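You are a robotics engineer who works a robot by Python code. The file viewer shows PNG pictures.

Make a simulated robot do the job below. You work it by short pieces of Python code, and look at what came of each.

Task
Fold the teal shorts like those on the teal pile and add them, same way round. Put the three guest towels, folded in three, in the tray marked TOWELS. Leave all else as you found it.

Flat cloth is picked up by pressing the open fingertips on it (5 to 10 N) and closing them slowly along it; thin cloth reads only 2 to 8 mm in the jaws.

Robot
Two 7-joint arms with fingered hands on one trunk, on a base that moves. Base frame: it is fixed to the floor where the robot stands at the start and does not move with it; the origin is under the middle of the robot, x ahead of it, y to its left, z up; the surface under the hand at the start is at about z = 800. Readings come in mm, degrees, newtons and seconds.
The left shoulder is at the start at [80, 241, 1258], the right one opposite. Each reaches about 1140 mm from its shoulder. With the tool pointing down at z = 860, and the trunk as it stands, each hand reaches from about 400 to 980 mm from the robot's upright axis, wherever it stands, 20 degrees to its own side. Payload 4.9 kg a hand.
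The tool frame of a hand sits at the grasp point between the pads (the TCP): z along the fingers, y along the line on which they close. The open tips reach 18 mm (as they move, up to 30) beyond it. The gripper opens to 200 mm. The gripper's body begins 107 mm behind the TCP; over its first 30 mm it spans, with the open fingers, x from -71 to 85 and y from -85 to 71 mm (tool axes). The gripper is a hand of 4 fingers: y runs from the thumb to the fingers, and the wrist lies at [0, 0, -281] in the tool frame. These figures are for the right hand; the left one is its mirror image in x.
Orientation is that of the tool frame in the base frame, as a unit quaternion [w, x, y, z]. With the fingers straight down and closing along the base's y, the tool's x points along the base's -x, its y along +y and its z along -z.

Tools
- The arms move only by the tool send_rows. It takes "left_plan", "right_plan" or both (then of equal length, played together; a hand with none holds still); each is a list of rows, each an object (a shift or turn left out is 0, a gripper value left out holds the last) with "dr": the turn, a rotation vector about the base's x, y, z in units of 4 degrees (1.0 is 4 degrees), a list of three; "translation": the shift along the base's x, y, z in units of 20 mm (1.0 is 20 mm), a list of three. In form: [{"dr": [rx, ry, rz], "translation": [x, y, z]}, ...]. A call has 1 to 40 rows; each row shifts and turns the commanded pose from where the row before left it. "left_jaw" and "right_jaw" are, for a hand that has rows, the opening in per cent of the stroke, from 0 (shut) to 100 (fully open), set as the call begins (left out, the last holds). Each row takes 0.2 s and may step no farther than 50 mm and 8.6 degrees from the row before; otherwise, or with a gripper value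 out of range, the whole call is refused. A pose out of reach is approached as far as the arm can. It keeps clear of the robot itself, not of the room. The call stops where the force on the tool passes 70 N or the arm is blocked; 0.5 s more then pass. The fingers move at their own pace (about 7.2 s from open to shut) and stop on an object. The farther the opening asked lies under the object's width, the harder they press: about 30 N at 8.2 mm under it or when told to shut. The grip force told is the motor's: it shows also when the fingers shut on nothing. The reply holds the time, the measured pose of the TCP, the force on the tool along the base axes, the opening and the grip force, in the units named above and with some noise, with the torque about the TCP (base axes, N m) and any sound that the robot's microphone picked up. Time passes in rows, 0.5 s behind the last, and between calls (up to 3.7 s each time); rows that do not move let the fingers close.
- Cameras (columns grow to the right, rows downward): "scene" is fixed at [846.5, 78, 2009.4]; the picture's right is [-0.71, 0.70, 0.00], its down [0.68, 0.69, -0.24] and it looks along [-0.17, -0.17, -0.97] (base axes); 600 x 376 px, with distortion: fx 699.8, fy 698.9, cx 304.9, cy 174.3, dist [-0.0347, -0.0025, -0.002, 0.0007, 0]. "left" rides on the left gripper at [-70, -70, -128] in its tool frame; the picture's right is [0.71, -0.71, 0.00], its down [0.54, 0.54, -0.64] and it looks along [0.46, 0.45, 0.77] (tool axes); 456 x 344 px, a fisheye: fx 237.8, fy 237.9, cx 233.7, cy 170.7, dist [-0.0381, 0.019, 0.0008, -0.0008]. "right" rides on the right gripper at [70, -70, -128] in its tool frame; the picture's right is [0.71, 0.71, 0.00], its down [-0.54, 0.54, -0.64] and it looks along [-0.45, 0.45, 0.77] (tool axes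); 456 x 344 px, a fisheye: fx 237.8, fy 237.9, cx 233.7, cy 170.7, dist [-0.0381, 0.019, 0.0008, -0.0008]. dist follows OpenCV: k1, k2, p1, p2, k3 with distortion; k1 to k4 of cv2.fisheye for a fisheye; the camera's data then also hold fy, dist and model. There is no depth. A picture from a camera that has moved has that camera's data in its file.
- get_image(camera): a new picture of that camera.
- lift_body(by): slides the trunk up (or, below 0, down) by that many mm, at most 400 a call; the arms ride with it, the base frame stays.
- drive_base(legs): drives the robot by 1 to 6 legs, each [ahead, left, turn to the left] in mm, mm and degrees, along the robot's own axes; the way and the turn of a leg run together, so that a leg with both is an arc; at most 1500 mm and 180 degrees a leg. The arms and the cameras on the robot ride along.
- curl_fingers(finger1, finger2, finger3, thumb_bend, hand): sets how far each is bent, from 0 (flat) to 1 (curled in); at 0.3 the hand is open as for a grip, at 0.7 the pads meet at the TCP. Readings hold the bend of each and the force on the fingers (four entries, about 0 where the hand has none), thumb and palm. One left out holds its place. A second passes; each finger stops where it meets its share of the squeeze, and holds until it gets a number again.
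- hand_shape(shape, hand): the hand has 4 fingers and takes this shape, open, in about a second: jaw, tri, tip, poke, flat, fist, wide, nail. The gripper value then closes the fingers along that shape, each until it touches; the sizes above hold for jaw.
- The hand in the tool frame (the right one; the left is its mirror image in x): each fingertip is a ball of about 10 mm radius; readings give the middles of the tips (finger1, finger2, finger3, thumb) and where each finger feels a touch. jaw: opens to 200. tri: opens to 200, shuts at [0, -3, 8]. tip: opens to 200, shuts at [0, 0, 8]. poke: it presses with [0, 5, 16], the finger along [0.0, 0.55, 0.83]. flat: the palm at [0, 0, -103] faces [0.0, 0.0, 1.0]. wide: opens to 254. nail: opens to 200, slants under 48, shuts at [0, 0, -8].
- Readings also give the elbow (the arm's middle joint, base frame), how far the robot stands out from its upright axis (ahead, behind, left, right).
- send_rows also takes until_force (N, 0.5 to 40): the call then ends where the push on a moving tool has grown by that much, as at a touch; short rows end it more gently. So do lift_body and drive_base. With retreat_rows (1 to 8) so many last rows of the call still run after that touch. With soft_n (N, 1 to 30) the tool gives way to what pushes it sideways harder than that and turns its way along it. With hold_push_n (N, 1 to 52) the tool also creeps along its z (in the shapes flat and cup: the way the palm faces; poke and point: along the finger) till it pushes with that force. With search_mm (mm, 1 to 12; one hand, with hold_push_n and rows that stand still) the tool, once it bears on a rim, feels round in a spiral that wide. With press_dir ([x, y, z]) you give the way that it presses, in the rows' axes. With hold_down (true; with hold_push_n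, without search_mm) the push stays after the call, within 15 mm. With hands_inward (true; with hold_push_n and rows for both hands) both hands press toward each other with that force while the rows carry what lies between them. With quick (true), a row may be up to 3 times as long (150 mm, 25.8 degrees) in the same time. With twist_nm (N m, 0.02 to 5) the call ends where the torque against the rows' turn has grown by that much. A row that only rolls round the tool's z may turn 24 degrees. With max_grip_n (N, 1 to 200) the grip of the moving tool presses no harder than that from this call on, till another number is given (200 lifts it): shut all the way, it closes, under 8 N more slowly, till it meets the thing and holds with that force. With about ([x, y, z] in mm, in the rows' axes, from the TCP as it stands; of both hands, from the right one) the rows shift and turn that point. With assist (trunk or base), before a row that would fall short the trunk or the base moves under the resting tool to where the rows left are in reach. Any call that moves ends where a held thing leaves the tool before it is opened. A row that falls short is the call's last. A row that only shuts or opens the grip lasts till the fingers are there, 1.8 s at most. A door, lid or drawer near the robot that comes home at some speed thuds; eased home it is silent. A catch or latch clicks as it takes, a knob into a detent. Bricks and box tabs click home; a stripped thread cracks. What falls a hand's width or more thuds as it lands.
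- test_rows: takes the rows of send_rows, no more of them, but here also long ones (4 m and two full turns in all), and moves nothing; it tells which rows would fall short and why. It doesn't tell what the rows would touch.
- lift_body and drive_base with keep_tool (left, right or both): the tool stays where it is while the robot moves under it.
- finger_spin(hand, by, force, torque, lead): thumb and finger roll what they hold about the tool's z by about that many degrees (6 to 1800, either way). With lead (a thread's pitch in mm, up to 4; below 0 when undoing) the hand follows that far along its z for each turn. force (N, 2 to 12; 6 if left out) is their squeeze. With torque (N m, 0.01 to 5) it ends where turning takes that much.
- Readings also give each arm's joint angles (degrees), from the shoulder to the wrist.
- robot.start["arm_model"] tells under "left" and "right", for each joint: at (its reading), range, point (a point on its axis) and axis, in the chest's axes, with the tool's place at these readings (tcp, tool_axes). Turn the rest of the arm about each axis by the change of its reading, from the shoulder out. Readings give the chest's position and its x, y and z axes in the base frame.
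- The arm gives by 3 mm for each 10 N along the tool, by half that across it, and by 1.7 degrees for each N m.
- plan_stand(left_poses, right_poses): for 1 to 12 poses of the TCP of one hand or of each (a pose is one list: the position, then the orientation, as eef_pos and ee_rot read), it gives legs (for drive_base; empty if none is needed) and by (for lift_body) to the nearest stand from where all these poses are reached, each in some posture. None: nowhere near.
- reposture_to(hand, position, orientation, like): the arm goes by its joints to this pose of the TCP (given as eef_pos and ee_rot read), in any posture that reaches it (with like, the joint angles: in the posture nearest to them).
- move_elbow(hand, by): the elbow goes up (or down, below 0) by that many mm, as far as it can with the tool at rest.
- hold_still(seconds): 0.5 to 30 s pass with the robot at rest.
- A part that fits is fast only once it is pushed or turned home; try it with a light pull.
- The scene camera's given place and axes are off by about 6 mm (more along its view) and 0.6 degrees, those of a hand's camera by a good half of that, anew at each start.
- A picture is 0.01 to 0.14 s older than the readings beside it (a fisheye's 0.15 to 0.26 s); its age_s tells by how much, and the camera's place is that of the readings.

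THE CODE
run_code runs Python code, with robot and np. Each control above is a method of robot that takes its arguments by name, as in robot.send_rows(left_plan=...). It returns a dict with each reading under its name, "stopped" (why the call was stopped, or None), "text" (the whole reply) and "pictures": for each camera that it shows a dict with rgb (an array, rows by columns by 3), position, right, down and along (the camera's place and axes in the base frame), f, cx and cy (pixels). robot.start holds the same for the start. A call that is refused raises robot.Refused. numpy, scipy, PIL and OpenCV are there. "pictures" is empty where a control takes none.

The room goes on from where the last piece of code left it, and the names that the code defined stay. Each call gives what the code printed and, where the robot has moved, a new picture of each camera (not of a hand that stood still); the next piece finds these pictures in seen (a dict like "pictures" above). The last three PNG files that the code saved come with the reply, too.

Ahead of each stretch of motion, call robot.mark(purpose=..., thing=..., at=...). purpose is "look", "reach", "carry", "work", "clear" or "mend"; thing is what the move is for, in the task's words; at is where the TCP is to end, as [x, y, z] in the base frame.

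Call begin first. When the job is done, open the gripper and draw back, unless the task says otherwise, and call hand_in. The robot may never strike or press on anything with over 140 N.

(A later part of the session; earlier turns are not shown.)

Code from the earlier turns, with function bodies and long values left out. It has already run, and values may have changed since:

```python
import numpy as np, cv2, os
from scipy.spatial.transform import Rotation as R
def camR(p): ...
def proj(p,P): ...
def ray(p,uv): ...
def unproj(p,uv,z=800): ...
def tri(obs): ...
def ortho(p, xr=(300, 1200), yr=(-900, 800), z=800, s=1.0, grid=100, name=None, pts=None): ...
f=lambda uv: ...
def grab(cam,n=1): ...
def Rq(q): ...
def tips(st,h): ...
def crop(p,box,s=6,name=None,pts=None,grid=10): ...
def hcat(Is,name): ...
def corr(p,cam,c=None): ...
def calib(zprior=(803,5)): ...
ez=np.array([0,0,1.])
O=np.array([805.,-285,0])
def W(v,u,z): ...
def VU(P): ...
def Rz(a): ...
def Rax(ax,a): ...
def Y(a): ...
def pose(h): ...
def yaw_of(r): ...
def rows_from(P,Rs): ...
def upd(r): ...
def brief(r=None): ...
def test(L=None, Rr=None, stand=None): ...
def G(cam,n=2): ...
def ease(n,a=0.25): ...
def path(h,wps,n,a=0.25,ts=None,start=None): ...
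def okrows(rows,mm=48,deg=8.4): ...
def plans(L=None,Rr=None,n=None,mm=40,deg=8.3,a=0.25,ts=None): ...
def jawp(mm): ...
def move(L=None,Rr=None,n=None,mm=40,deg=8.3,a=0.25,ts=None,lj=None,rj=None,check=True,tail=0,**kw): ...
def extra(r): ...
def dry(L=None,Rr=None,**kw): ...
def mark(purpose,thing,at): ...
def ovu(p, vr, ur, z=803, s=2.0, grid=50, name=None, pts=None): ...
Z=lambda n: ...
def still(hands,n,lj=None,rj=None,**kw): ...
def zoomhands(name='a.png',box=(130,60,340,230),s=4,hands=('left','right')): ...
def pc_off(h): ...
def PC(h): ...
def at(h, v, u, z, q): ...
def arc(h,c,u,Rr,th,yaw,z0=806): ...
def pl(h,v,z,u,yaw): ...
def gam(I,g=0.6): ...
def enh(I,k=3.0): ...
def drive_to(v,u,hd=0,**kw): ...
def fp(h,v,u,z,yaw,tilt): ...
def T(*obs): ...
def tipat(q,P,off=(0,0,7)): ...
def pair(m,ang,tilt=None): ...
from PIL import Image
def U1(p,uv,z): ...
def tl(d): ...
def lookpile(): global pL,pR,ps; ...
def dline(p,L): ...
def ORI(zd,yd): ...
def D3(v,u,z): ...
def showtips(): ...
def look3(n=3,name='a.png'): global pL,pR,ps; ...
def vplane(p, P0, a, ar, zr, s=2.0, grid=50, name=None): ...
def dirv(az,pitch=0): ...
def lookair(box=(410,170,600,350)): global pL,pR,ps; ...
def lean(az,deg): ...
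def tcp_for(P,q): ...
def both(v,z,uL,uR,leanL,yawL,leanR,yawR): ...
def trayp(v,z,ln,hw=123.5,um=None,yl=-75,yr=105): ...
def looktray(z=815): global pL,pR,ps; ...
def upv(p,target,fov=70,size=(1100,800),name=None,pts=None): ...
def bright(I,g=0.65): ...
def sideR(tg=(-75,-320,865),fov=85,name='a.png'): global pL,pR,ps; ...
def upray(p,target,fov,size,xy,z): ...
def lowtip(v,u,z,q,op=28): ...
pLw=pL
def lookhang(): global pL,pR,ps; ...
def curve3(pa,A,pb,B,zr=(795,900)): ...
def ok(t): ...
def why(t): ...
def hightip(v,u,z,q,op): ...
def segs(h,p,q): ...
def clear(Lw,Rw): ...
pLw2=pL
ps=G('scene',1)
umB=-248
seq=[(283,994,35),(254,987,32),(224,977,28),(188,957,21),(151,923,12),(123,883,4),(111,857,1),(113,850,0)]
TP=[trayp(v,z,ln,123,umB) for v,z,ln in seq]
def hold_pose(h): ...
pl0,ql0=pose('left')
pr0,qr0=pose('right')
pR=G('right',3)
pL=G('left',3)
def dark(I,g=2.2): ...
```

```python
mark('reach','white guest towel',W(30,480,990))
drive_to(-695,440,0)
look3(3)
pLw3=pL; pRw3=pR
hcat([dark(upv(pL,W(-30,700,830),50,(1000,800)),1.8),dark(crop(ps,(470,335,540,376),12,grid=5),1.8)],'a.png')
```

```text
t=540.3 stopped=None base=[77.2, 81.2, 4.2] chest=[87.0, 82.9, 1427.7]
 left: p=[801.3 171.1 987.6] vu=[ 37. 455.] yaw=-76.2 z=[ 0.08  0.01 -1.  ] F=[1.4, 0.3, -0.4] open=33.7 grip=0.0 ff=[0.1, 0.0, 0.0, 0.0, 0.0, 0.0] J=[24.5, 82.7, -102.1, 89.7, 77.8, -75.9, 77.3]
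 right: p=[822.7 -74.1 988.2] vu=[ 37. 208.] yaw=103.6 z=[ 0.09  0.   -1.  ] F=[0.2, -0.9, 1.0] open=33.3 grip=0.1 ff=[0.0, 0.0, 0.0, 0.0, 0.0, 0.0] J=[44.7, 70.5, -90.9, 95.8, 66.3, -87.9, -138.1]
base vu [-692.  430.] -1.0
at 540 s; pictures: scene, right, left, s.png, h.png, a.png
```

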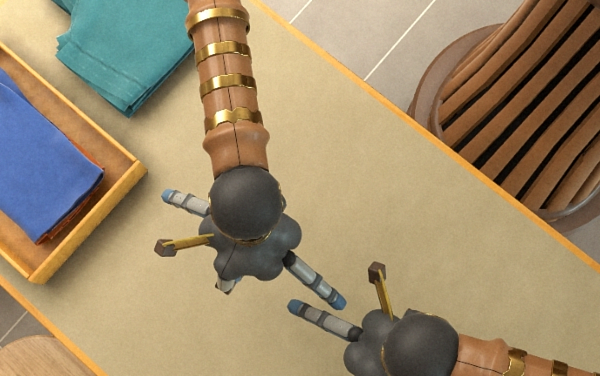

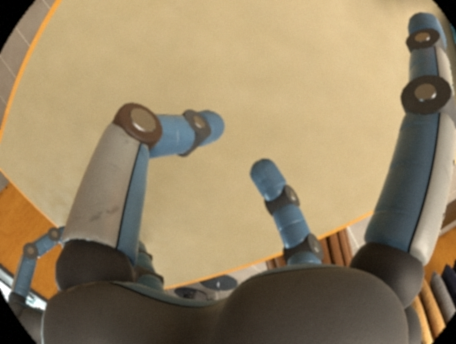

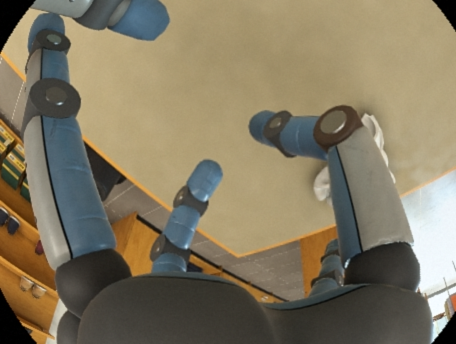

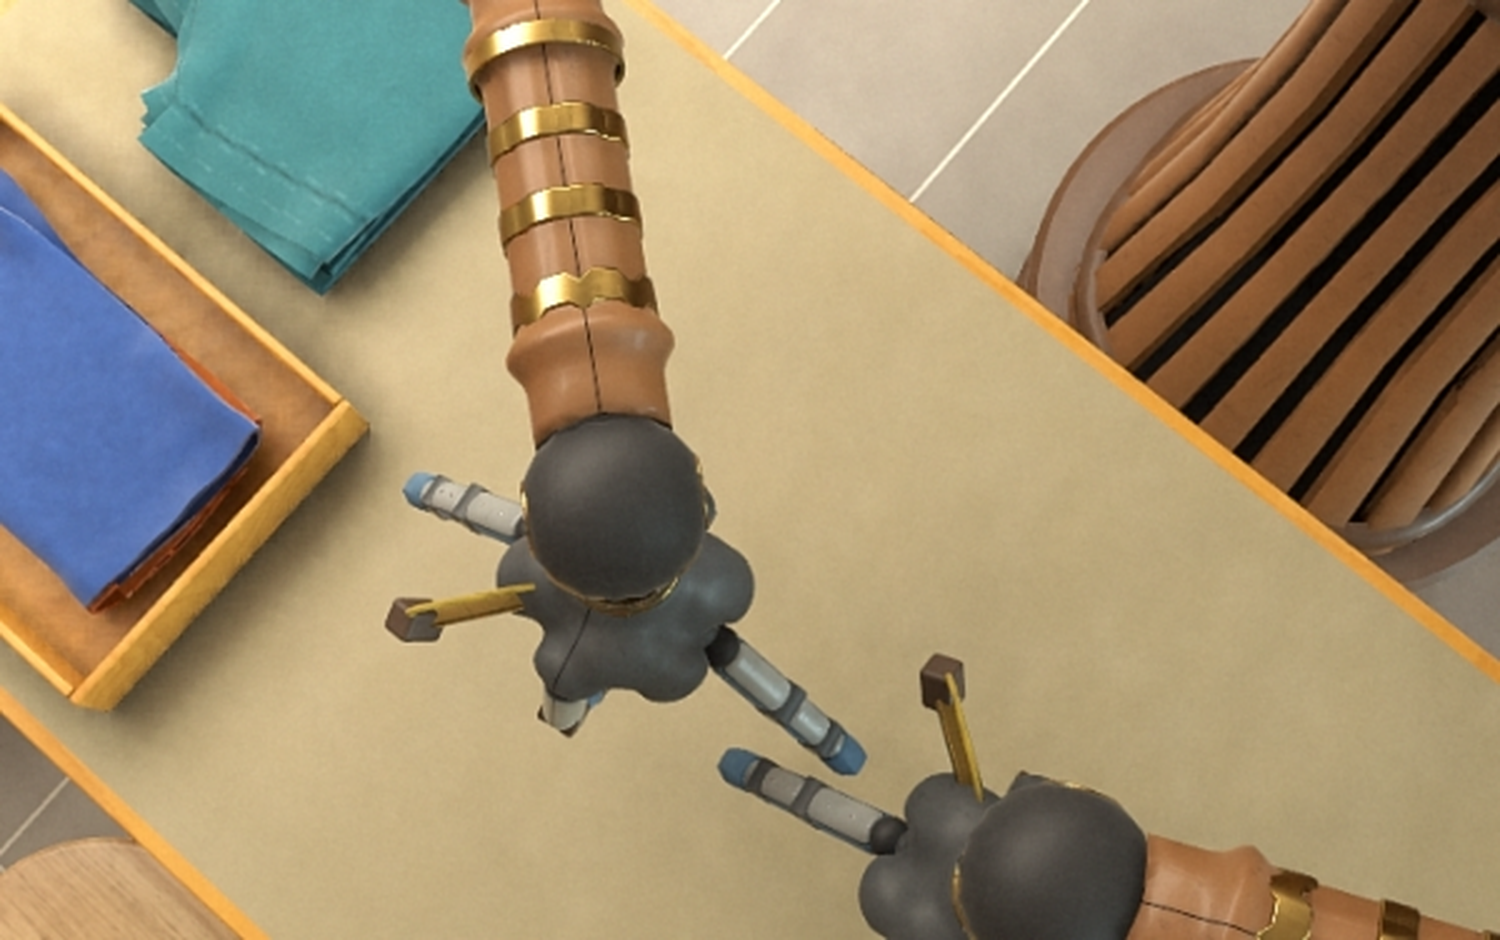

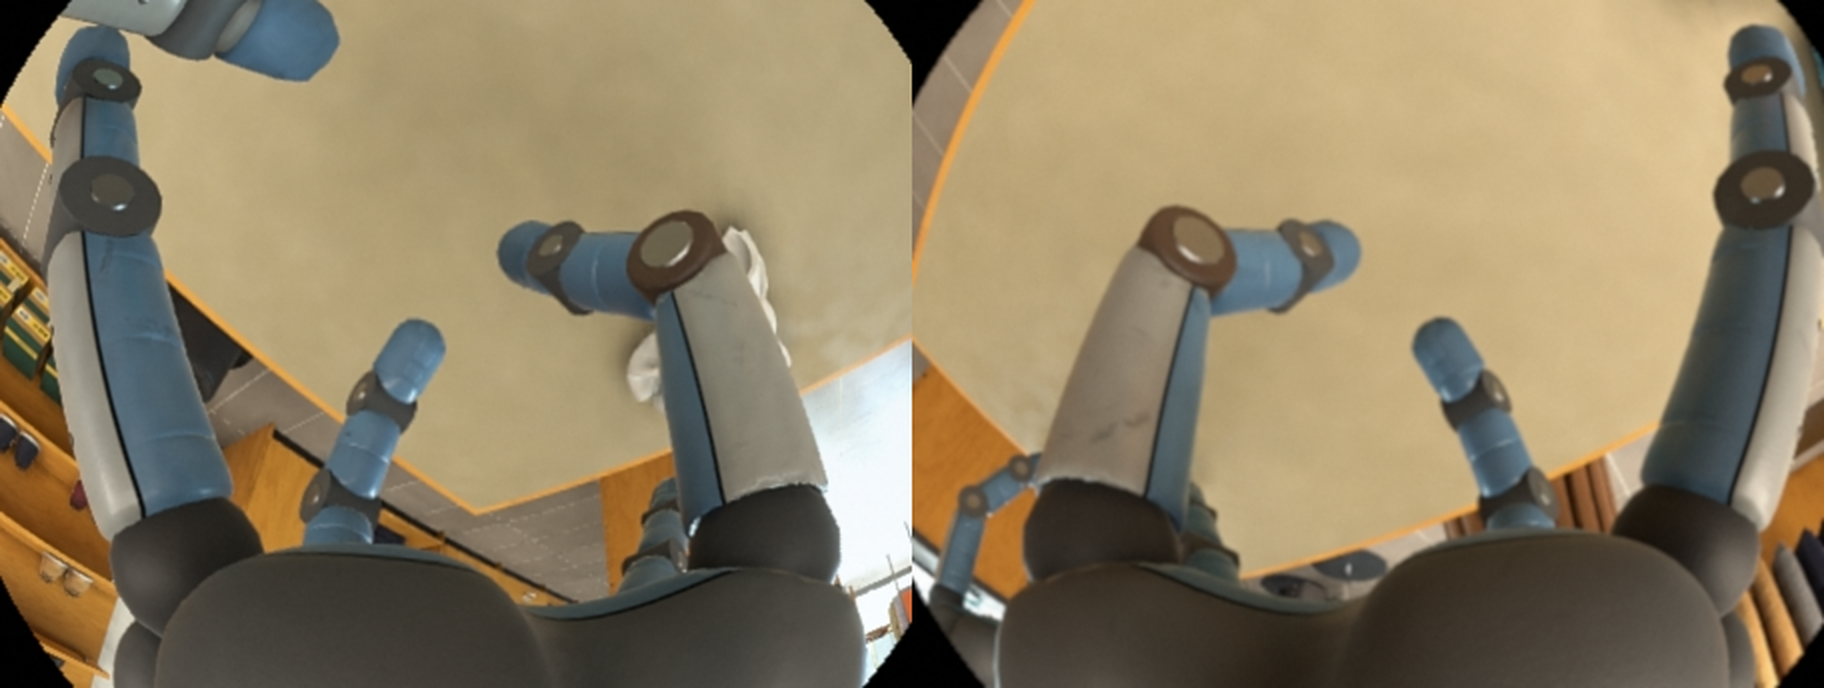

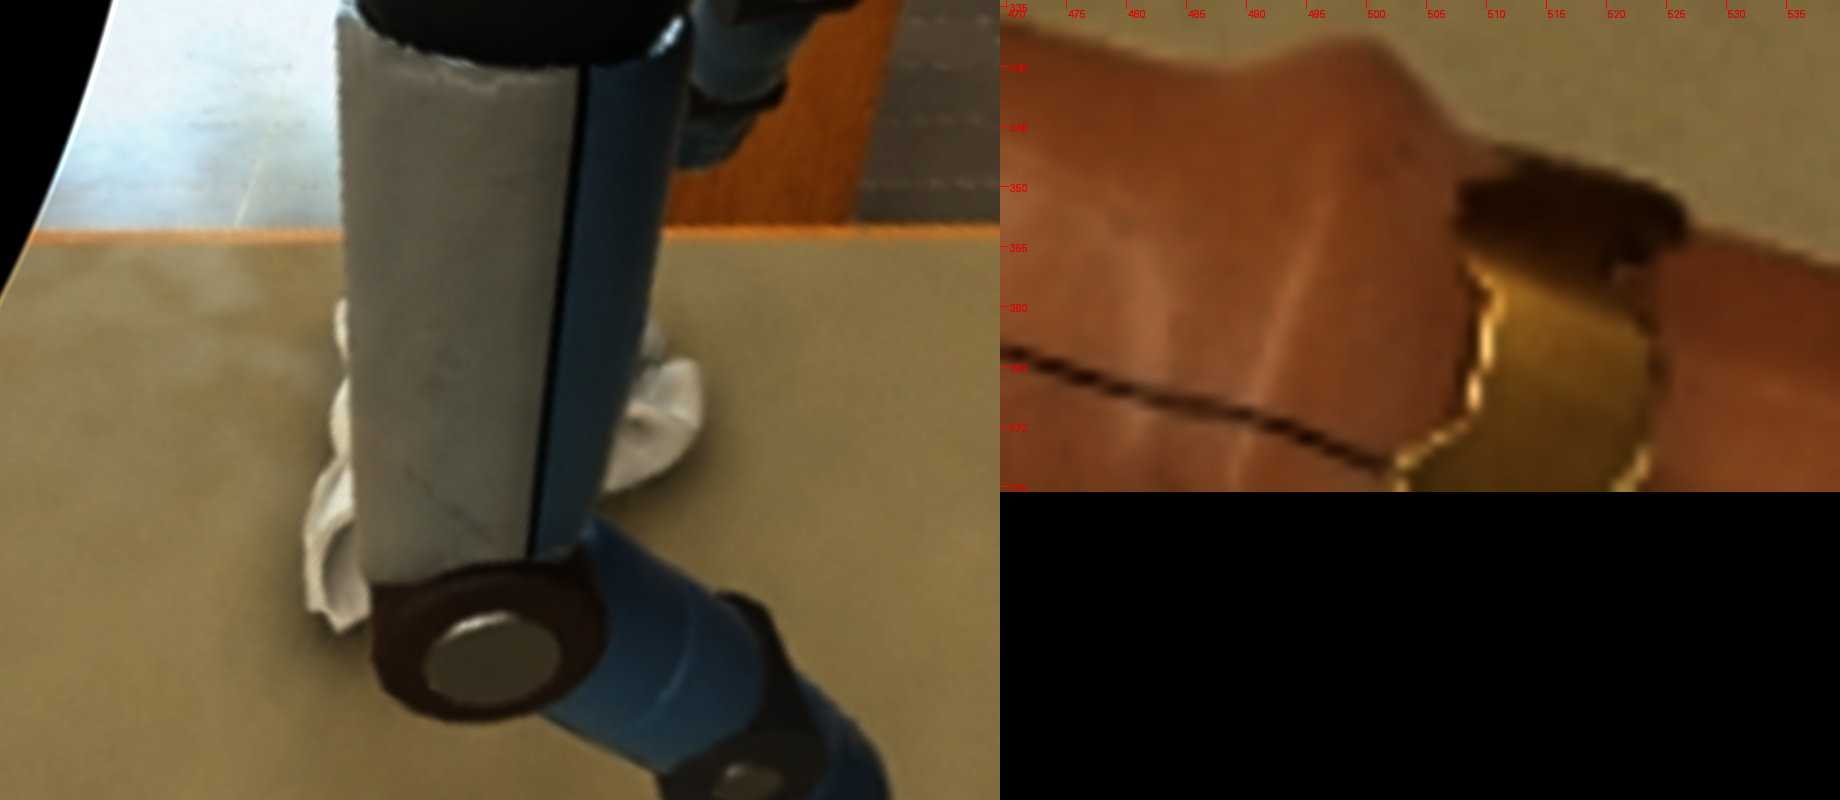

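```python
tL=(W(10,705,960),Y(-135)); tR=tcp_for(W(-55,450,930),lean(88,35)*Y(45))
Lw=[(W(25,600,985),Y(-105)),tL]; Rw=[tcp_for(W(-5,300,975),lean(70,18)*Y(75)),tR]
mark('reach','white guest towel',tL[0])
move(L=Lw,Rr=Rw,mm=30,deg=7,lj=44,rj=44)
pL=G('left',4); pR=G('right',4); pLw4=pL; pRw4=pR
dark(ovu(pL,(-150,110),(560,870),z=830,s=4,grid=50),2.0).save('a.png')
dark(upv(pR,W(-30,680,835),50,(1300,900)),1.8).save('b.png')
```

```text
rows 15
t=544.6 stopped=None base=[77.2, 81.5, 4.2] chest=[85.8, 86.5, 1427.3]
 left: p=[752.  417.8 959.7] vu=[ 10. 705.] yaw=-135.1 z=[-0. -0. -1.] F=[-1.1, 0.8, 0.2] open=42.9 grip=0.2 ff=[0.1, 0.0, 0.0, 0.0, 0.0, 0.0] J=[48.7, 84.9, -108.4, 95.7, 82.7, -72.2, -0.4]
 right: p=[710.3 154.4 937.3] vu=[-55. 446.] yaw=50.5 z=[-0.03  0.57 -0.82] F=[-1.2, 0.7, 1.2] open=42.9 grip=0.0 ff=[0.0, 0.0, 0.0, 0.0, 0.0, 0.1] J=[43.6, 43.3, -82.3, 100.9, 66.4, -76.3, -82.4]
  > left joints allow a turn about the tool's z of: [170.0, -190.0]
  > right joints allow a turn about the tool's z of: [270.0, -90.0]
at 545 s; pictures: scene, right, left, a.png, b.png
```

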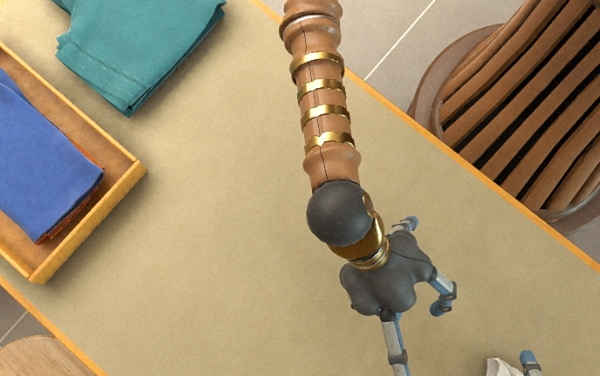

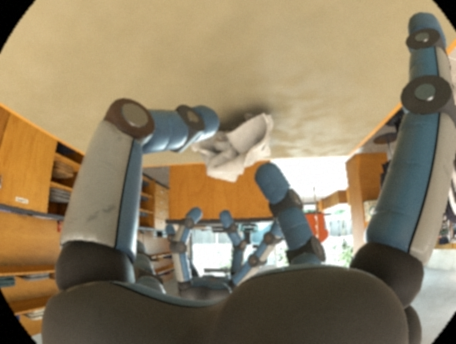

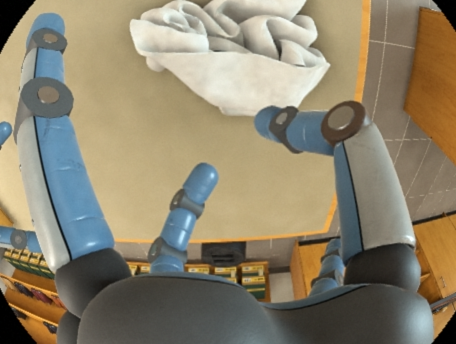

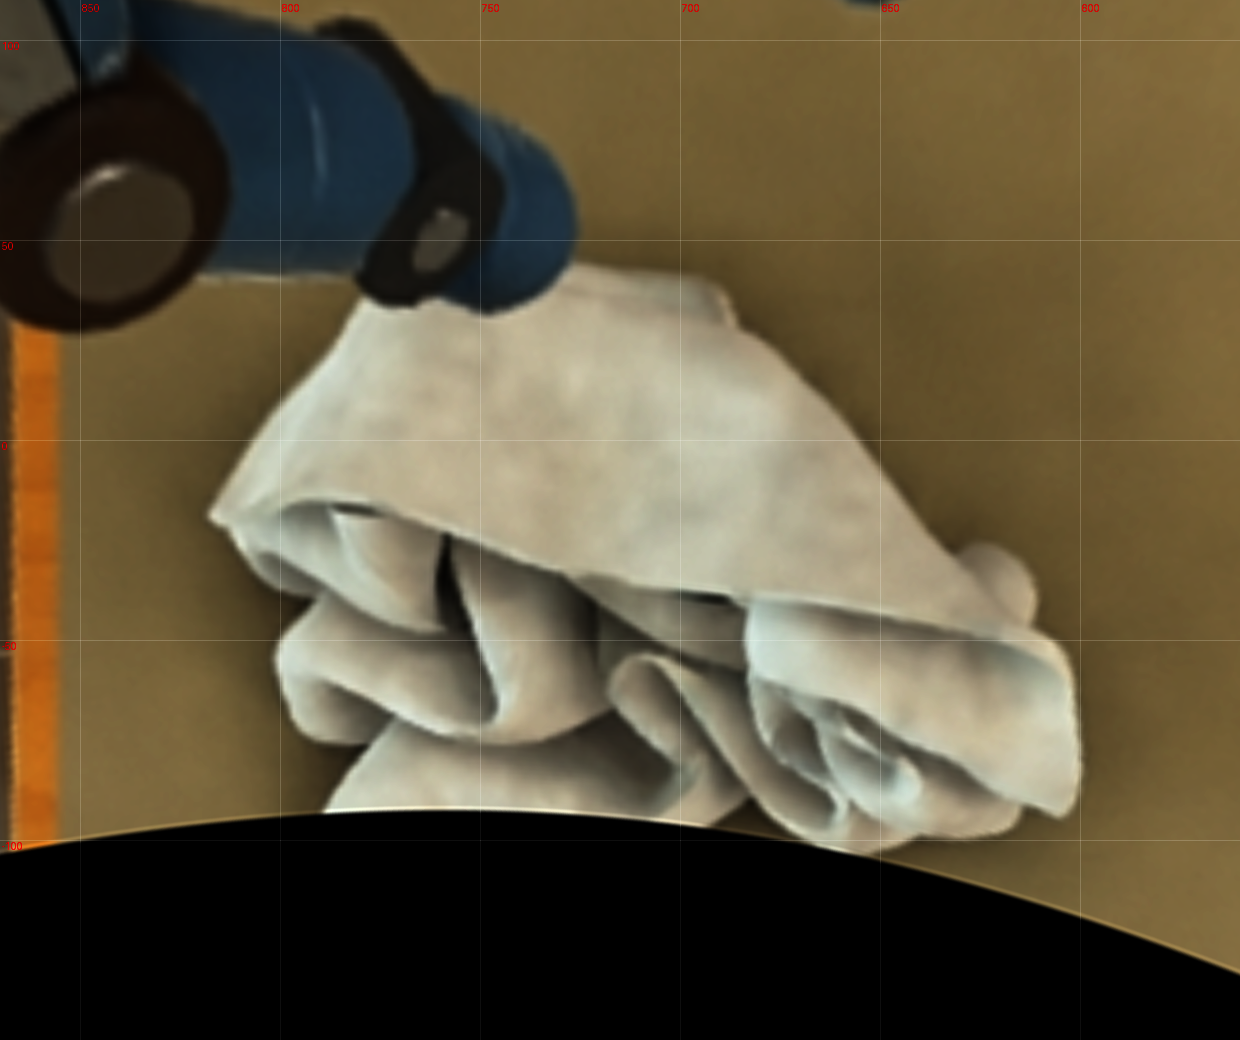

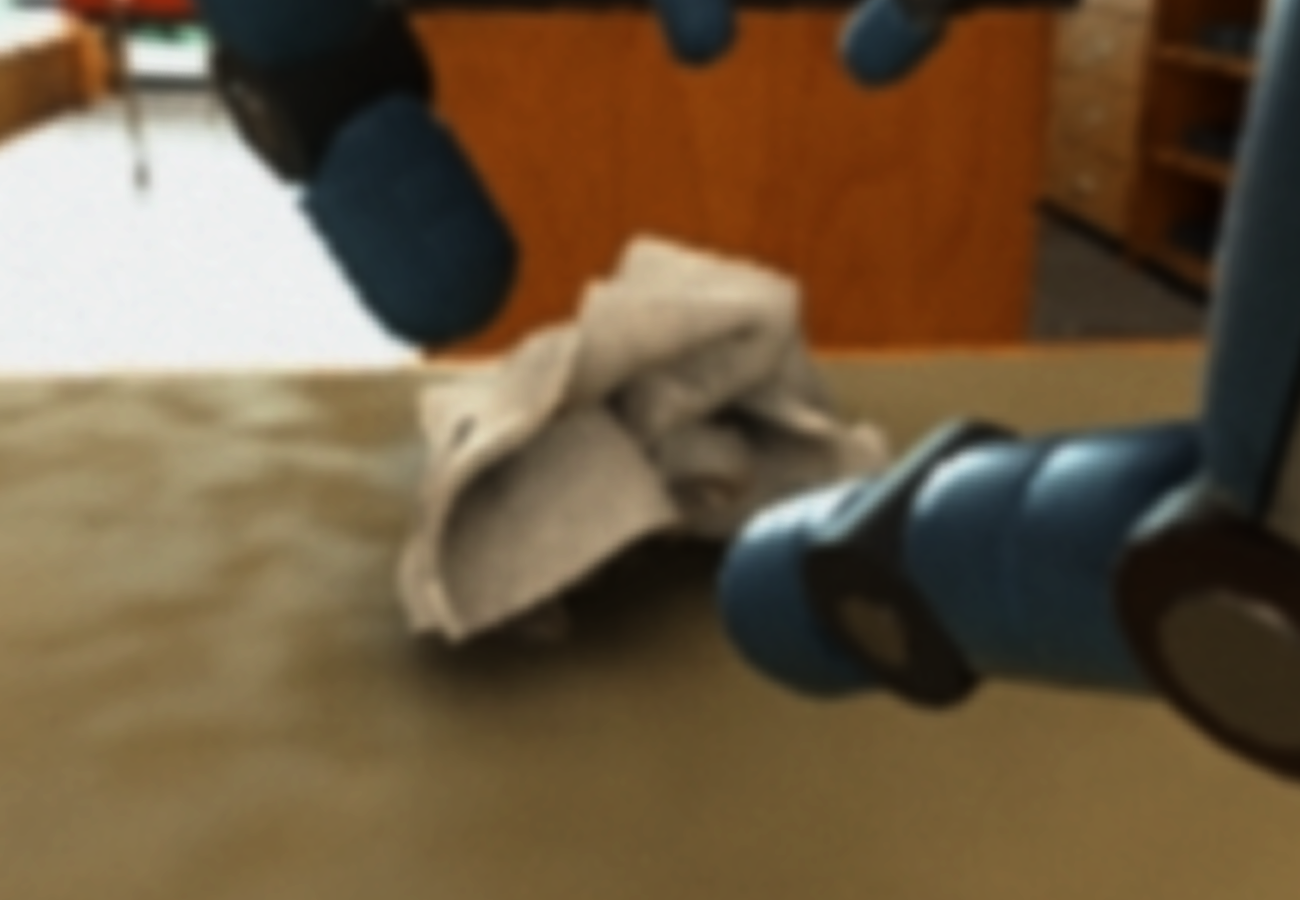

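```python
ps=G('scene',5)
hcat([dark(crop(pL,(122,0,222,80),9,grid=10),2.0),dark(crop(pR,(190,105,285,190),9,grid=10),1.5)],'a.png')
hcat([dark(crop(ps,(475,345,535,376),14,grid=5),2.0),dark(crop(pLw2,(320,48,400,142),9,grid=10),2.0)],'b.png')
dark(crop(pL,(215,0,345,120),9,grid=10),2.0).save('c.png')
```

```text
at 545 s; pictures: a.png, b.png, c.png
```

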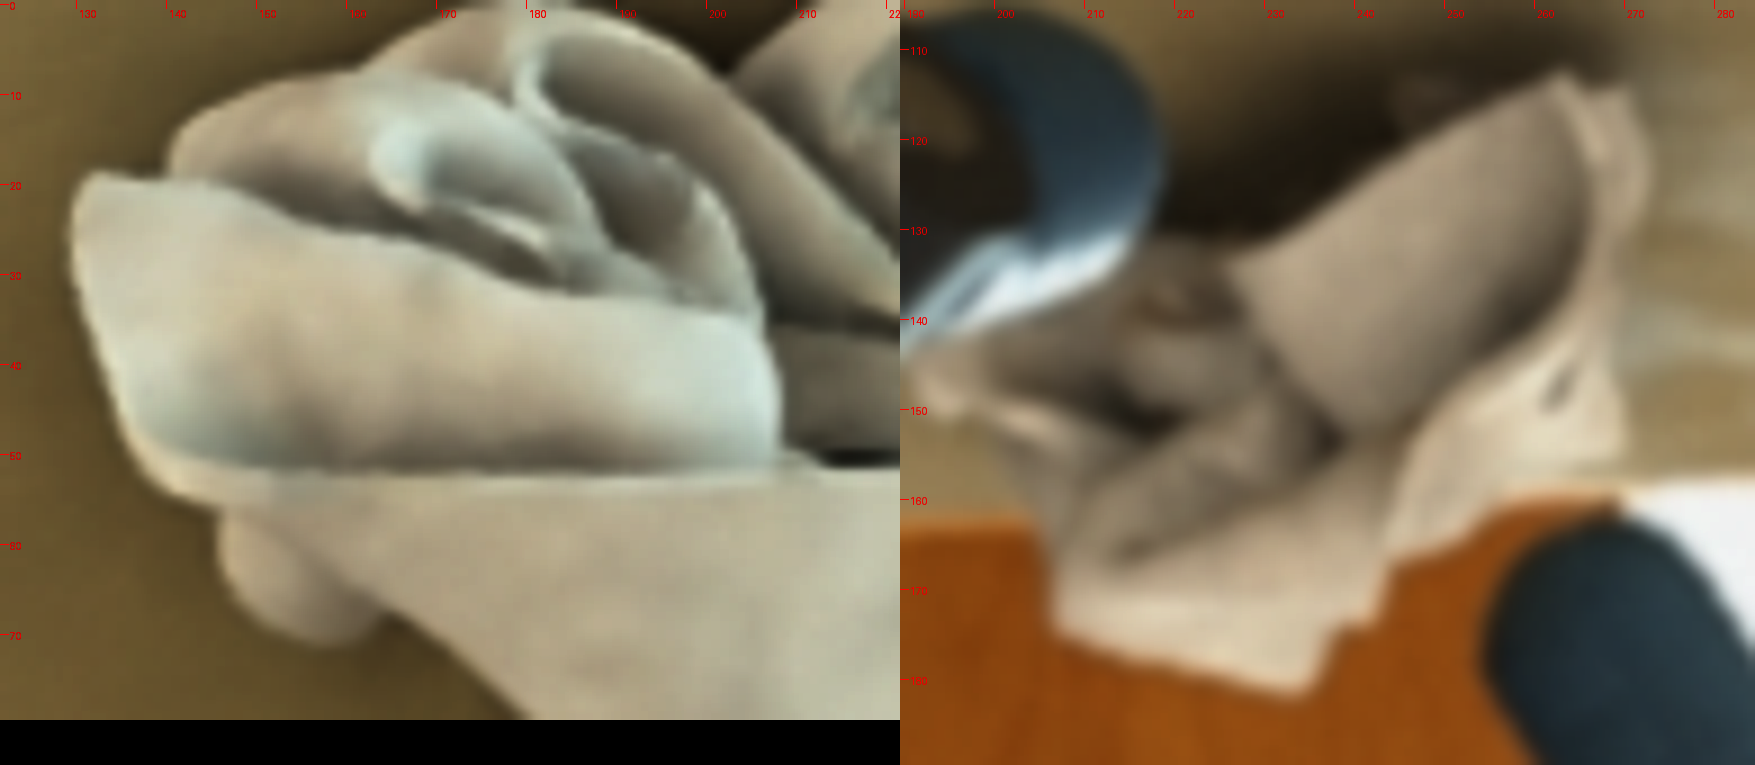

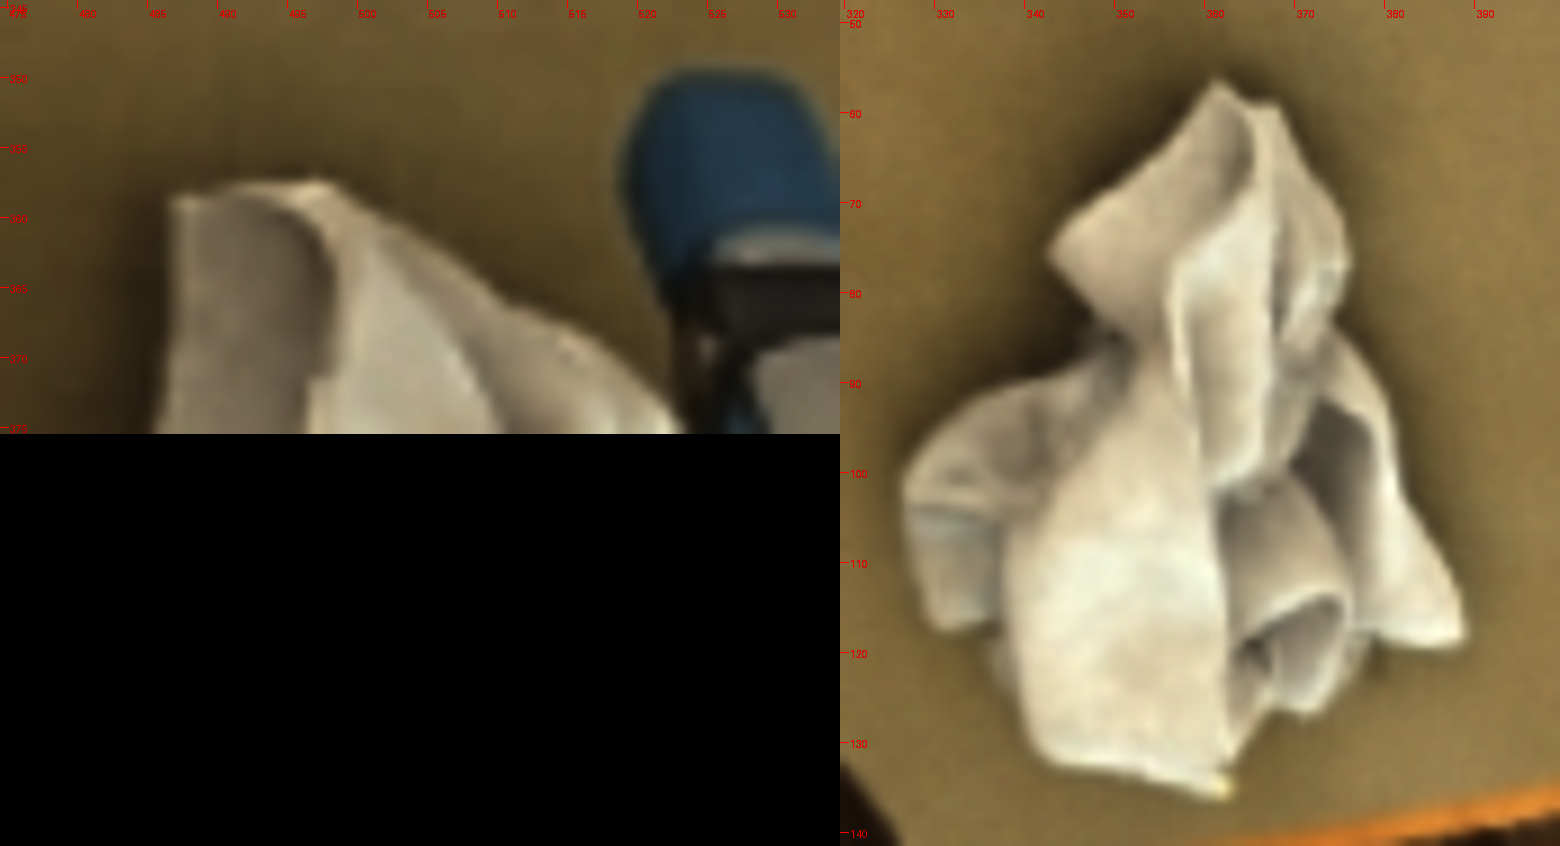

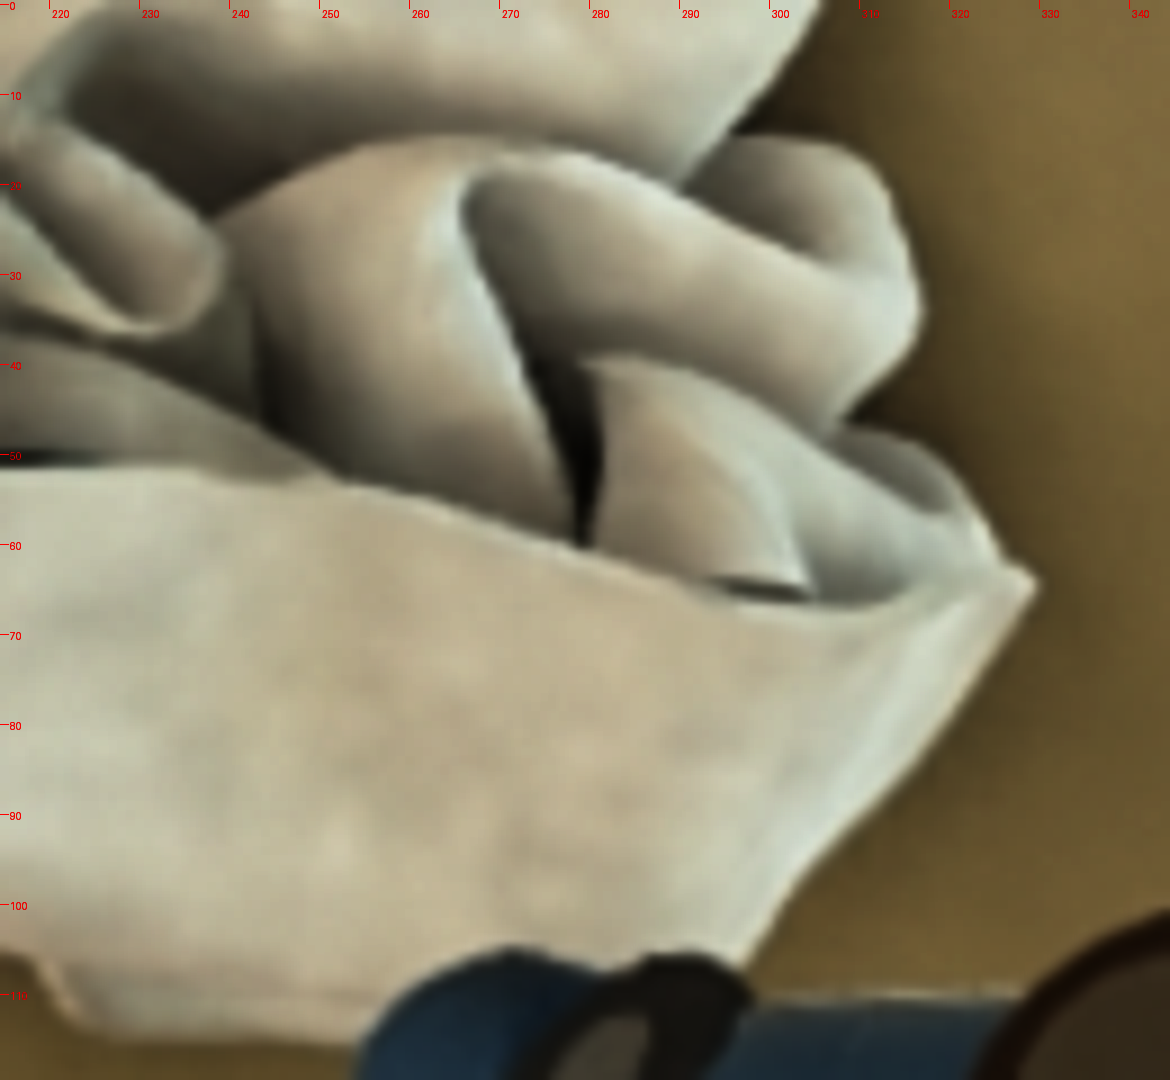

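```python
K=T((pR,(263,112.7)),(ps,(487,358.8)))
K2=T((pR,(263,112.7)),(pLw2,(361.5,56.5)))
print(proj(pL,K),proj(pLw2,K))
print('B end'); Be=T((pR,(225.5,134)),(pLw2,(342.7,75.5))); print(proj(pL,Be),proj(ps,Be))
print('hem A (right vs left)'); hA=curve3(pR,[(264.5,116),(266.5,121),(267,128),(265.5,135),(261,141),(253,147),(247,153),(244.5,160),(243.5,167)],pL,[(132.5,18.5),(130,22),(129.5,27),(131,35),(134,43),(137,51),(142,55),(150,54),(170,53),(190,53)],zr=(800,900))
print('hem A (right vs scene)'); hA2=curve3(pR,[(264.5,116),(266.5,121),(267,128),(265.5,135),(261,141),(253,147)],ps,[(487,358.8),(491,358),(495,358.5),(498,361),(499,365),(498.5,371),(497,375)],zr=(800,900))
print('hem B'); hB=curve3(pR,[(257,116),(250,119),(240,125),(232,131)],ps,[(487,358.8),(486.7,364),(486.3,370),(485.5,375)],zr=(800,900))
print('left end'); T((pL,(330,64)),(pLw2,(363,135))); T((pL,(330,64)),(pR,(235,182)))
```

```text
[-85. 602.] 816.7 [0.6, 0.6]
[-84. 596.] 820.0 [0.9, 0.9]
[135.08323733  26.13398235] [362.80404988  57.74945924]
B end
[-26. 619.] 840.3 [1.2, 1.2]
[152.14847717  73.96306479] [477.61055135 394.35173117]
hem A (right vs left)
(264.5, 116) [-87. 598.] 824 0.4 [129.2  26.1]
(266.5, 121) [-89. 602.] 830 0.4 [130.2  23.6]
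(267, 128) [-89. 606.] 840 0.1 [129.9  23.5]
(265.5, 135) [-87. 609.] 850 0.2 [129.7  26.1]
(261, 141) [-80. 612.] 858 0.4 [130.2  32.8]
(253, 147) [-68. 616.] 864 0.5 [133.8  43.9]
(247, 153) [-58. 623.] 871 0.2 [139.1  52.5]
(244.5, 160) [-54. 643.] 875 0.1 [158.7  53.5]
(243.5, 167) [-51. 664.] 880 0.2 [180.3  53.1]
hem A (right vs scene)
(264.5, 116) [-89. 625.] 810 0.1 [498.8 365.5]
(266.5, 121) [-90. 606.] 828 0.1 [493.  358.1]
(267, 128) [-90. 613.] 836 0.0 [497.9 361. ]
(265.5, 135) [-87. 613.] 848 0.1 [498.3 362.5]
(261, 141) [-78. 592.] 866 0.1 [487.7 358.5]
(253, 147) [-68. 619.] 864 0.4 [496.6 374.9]
hem B
(257, 116) [-76. 606.] 820 0.0 [486.6 364.3]
(250, 119) [-66. 613.] 820 0.1 [486.1 372. ]
(240, 125) [-50. 611.] 830 5.9 [481.1 379. ]
(232, 131) [-38. 607.] 842 12.5 [476.3 383.5]
left end
[-16. 822.] 822.1 [0.9, 0.9]
[-29. 801.] 873.2 [2.1, 2.1]
at 545 s; pictures: none, as the robot has not moved
```

```python
qw=Rax(dirv(88),-14)*lean(88,55)*Y(0)
print('y',VU(O+qw.apply([0,1,0])).round(2),qw.apply([0,1,0])[2].round(2),'x',VU(O+qw.apply([1,0,0])).round(2),qw.apply([1,0,0])[2].round(2))
if VU(O+qw.apply([0,1,0]))[0]>0.05: qw=Rax(dirv(88),14)*lean(88,55)*Y(0)
print('y',VU(O+qw.apply([0,1,0])).round(2),qw.apply([0,1,0])[2].round(2),'x',VU(O+qw.apply([1,0,0])).round(2),qw.apply([1,0,0])[2].round(2))
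op=34
fin=lowtip(-68,624,846,qw,op)
def lowest(h,p,q,op):
    cx=70 if h=='right' else -70
    pts={'spare+':[146,0,-13],'spare-':[-146,0,-13],'knuckle':[0,-(45+op/2),-47],'cam':[cx,-70,-128],'body1':[0,-85,-107],'body2':[85,0,-107],'body3':[-71,0,-107],'wrist':[0,0,-281]}
    return {k:(VU(p+q.apply(x)).round().tolist(),round((p+q.apply(x))[2])) for k,x in pts.items()}
print(lowest('right',*fin,op))
qlw2=lean(-88,55)*Y(-85)
Lw=[(W(-40,740,1030),lean(-100,22)*Y(-115)),tcp_for(W(-180,770,1110),qlw2)]
Rw=[tcp_for(W(-62,500,895),lean(88,46)*Y(22)),lowtip(-68,570,852,qw,op)]
dry(L=Lw,Rr=Rw,mm=30,deg=7)
print(why(test(Rr=Rw+[fin])))
```

```text
y [-0.12  0.58] 0.81 x [-0.98  0.07] -0.2
y [-0.12  0.58] 0.81 x [-0.98  0.07] -0.2
{'spare+': ([-218.0, 632.0], 851), 'spare-': ([68.0, 613.0], 908), 'knuckle': ([-73.0, 559.0], 848), 'cam': ([-154.0, 493.0], 873), 'body1': ([-80.0, 497.0], 863), 'body2': ([-174.0, 552.0], 915), 'body3': ([-21.0, 541.0], 946), 'wrist': ([-120.0, 404.0], 1029)}
14 every row is in reach
left fingertips at the last pose, as now bent (base frame): [[560.0, 399.0, 1241.0], [589.0, 468.0, 1110.0], [549.0, 567.0, 1003.0], [525.0, 463.0, 1109.0]]
right fingertips at the last pose, as now bent (base frame): [[536.0, 271.0, 856.0], [676.0, 310.0, 899.0], [822.0, 277.0, 914.0], [687.0, 274.0, 848.0]]
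ok
at 545 s; pictures: scene
```

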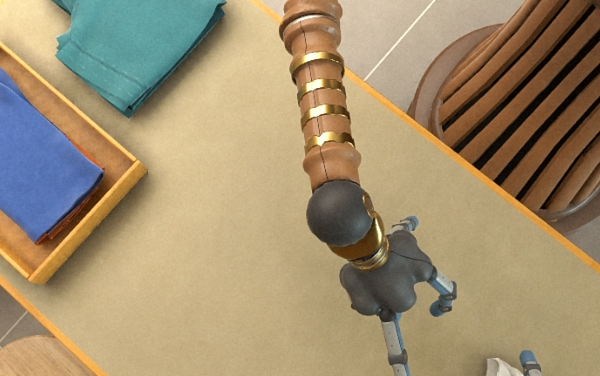

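```python
qw=lean(88,56)*Y(-2)*R.from_rotvec([0,0,np.radians(23)])
if VU(O+qw.apply([0,1,0]))[0]>0: qw=lean(88,56)*Y(-2)*R.from_rotvec([0,0,np.radians(-23)])
print('y',VU(O+qw.apply([0,1,0])).round(2),qw.apply([0,1,0])[2].round(2))
fin=lowtip(-70,623,843,qw,op); print(lowest('right',*fin,op))
Rw=[tcp_for(W(-66,505,895),lean(88,47)*Y(24)),lowtip(-70,578,848,qw,op)]
print(why(test(Rr=Rw+[fin])))
mark('reach','white guest towel',fin[0])
move(L=Lw,Rr=Rw,mm=28,deg=7,rj=op)
showtips()
pR=G('right',4); pL=G('left',4)
hcat([dark(upv(pR,W(-65,620,845),55,(1000,850)),1.5),dark(upv(pL,W(-65,620,845),30,(850,850)),1.8)],'a.png')
```

```text
y [-0.29  0.54] 0.79
{'spare+': ([-218.0, 600.0], 839), 'spare-': ([61.0, 640.0], 913), 'knuckle': ([-62.0, 558.0], 846), 'cam': ([-129.0, 477.0], 867), 'body1': ([-57.0, 496.0], 862), 'body2': ([-162.0, 531.0], 907), 'body3': ([-13.0, 552.0], 947), 'wrist': ([-86.0, 398.0], 1026)}
ok
rows 14
t=547.9 stopped=None base=[77.2, 81.5, 4.2] chest=[83.1, 88.3, 1428.5]
 left: p=[ 556.1  472.3 1114.9] vu=[-180.  777.] yaw=-84.0 z=[ 0.1  -0.81 -0.58] F=[-0.4, 1.0, -0.4] open=42.9 grip=0.1 ff=[0.1, 0.1, 0.1, 0.0, 0.1, 0.1] J=[95.0, 72.3, -96.7, 112.1, 123.7, -73.2, 10.8]
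 right: p=[674.6 291.9 873.3] vu=[-78. 586.] yaw=33.4 z=[-0.04  0.83 -0.55] F=[-2.3, -0.3, -0.1] open=34.0 grip=0.1 ff=[0.0, 0.1, 0.0, 0.1, 0.1, 0.1] J=[35.7, 27.3, -76.4, 88.0, 72.5, -58.7, -77.3]
  > left joints allow a turn about the tool's z of: [190.0, -190.0]
  > right joints allow a turn about the tool's z of: [250.0, -90.0]
left [([-182.0, 703.0], 1241), ([-148.0, 769.0], 1111), ([-178.0, 872.0], 1004), ([-212.0, 769.0], 1110)]
right [([-219.0, 555.0], 844), ([-85.0, 607.0], 889), ([58.0, 597.0], 916), ([-70.0, 578.0], 847)]
at 548 s; pictures: scene, right, left, a.png
```

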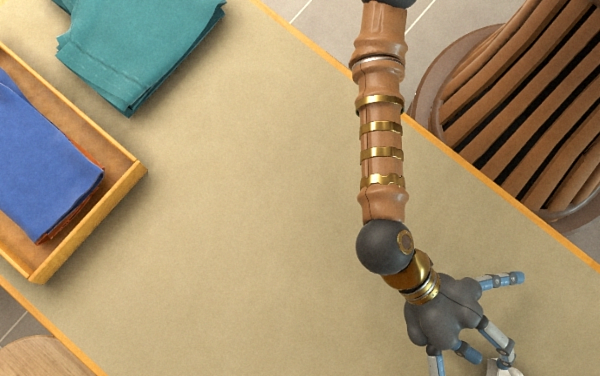

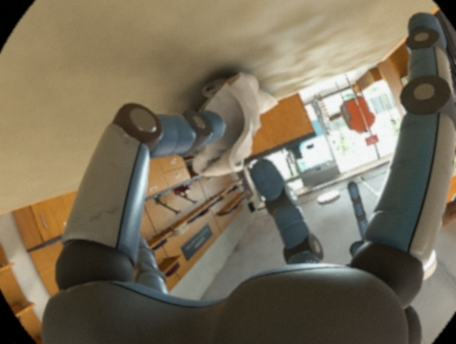

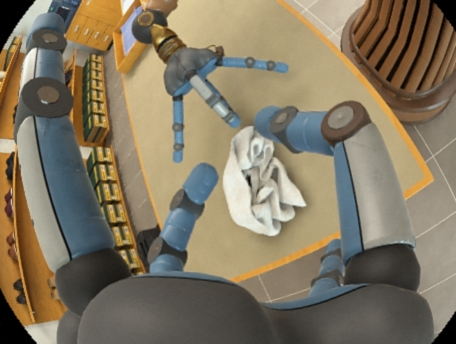

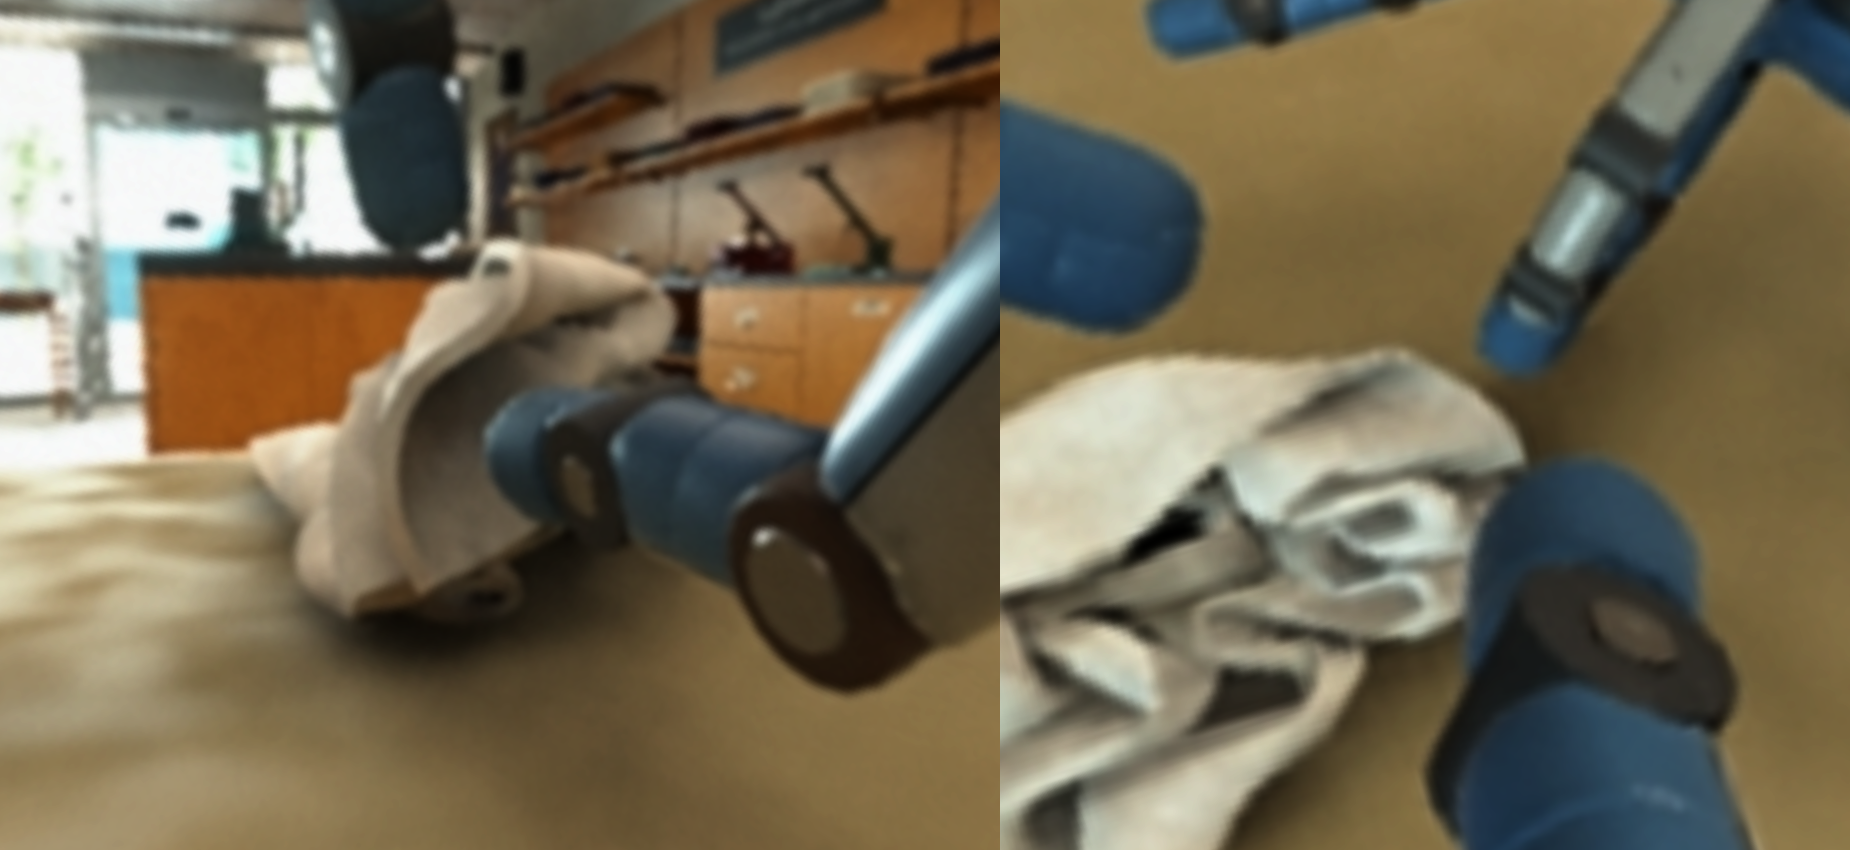

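```python
hcat([dark(crop(pL,(225,120,280,180),14,grid=5),2.0),dark(crop(pR,(200,65,285,185),7,grid=10),1.3)],'a.png')
def pxu(p,target,fov,size,xy):
    c=np.asarray(p['position'],float); fz=target-c; fz/=np.linalg.norm(fz)
    rx=np.cross(fz,ez); rx/=np.linalg.norm(rx); dy=np.cross(fz,rx)
    fl=size[0]/2/np.tan(np.radians(fov/2)); d_=fz+(xy[0]-size[0]/2)/fl*rx+(xy[1]-size[1]/2)/fl*dy
    return proj(p,c+200*d_)
tg=W(-65,620,845)
hk=T((pLw4,(164,17)),(pL,pxu(pL,tg,30,(850,850),(445,510))))
hk2=T((pLw4,(180,8)),(pL,pxu(pL,tg,30,(850,850),(430,590))))
cur=[pxu(pR,tg,55,(1000,850),xy) for xy in [(420,595),(400,540),(388,480),(392,420),(415,375),(460,345),(500,320),(522,285),(510,252)]]
hA=curve3(pLw4,[(132.5,19),(129.5,25),(131,33),(133.5,42),(137,50),(143,55)],pR,cur,zr=(800,900))
print('roll silhouette'); 
sil=[pxu(pL,tg,30,(850,850),xy) for xy in [(520,465),(450,470),(400,478),(340,490),(300,510),(250,500)]]
curve3(pLw4,[(140,20),(150,22),(160,25),(170,27),(180,31)],pL,sil,zr=(800,900));
```

```text
[-88. 642.] 843.1 [3.2, 3.2]
[-95. 656.] 821.5 [2.5, 2.5]
(132.5, 19) [-94. 609.] 837 3.7 [246.4 103.8]
(129.5, 25) [-88. 610.] 852 0.1 [247.3 124.2]
(131, 33) [-79. 614.] 860 0.1 [242.2 138. ]
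(133.5, 42) [-70. 617.] 864 0.1 [234.9 148.1]
(137, 50) [-61. 621.] 872 0.2 [231. 159.]
(143, 55) [-55. 628.] 874 2.6 [228.5 163.7]
roll silhouette
(140, 20) [-90. 620.] 846 0.0 [252.  131.5]
(150, 22) [-85. 633.] 854 0.0 [250.8 137.3]
(160, 25) [-80. 644.] 858 0.1 [250.2 142.9]
(170, 27) [-76. 655.] 862 0.1 [249.7 148.1]
(180, 31) [-70. 663.] 862 0.1 [249.4 153.5]
at 548 s; pictures: a.png
```

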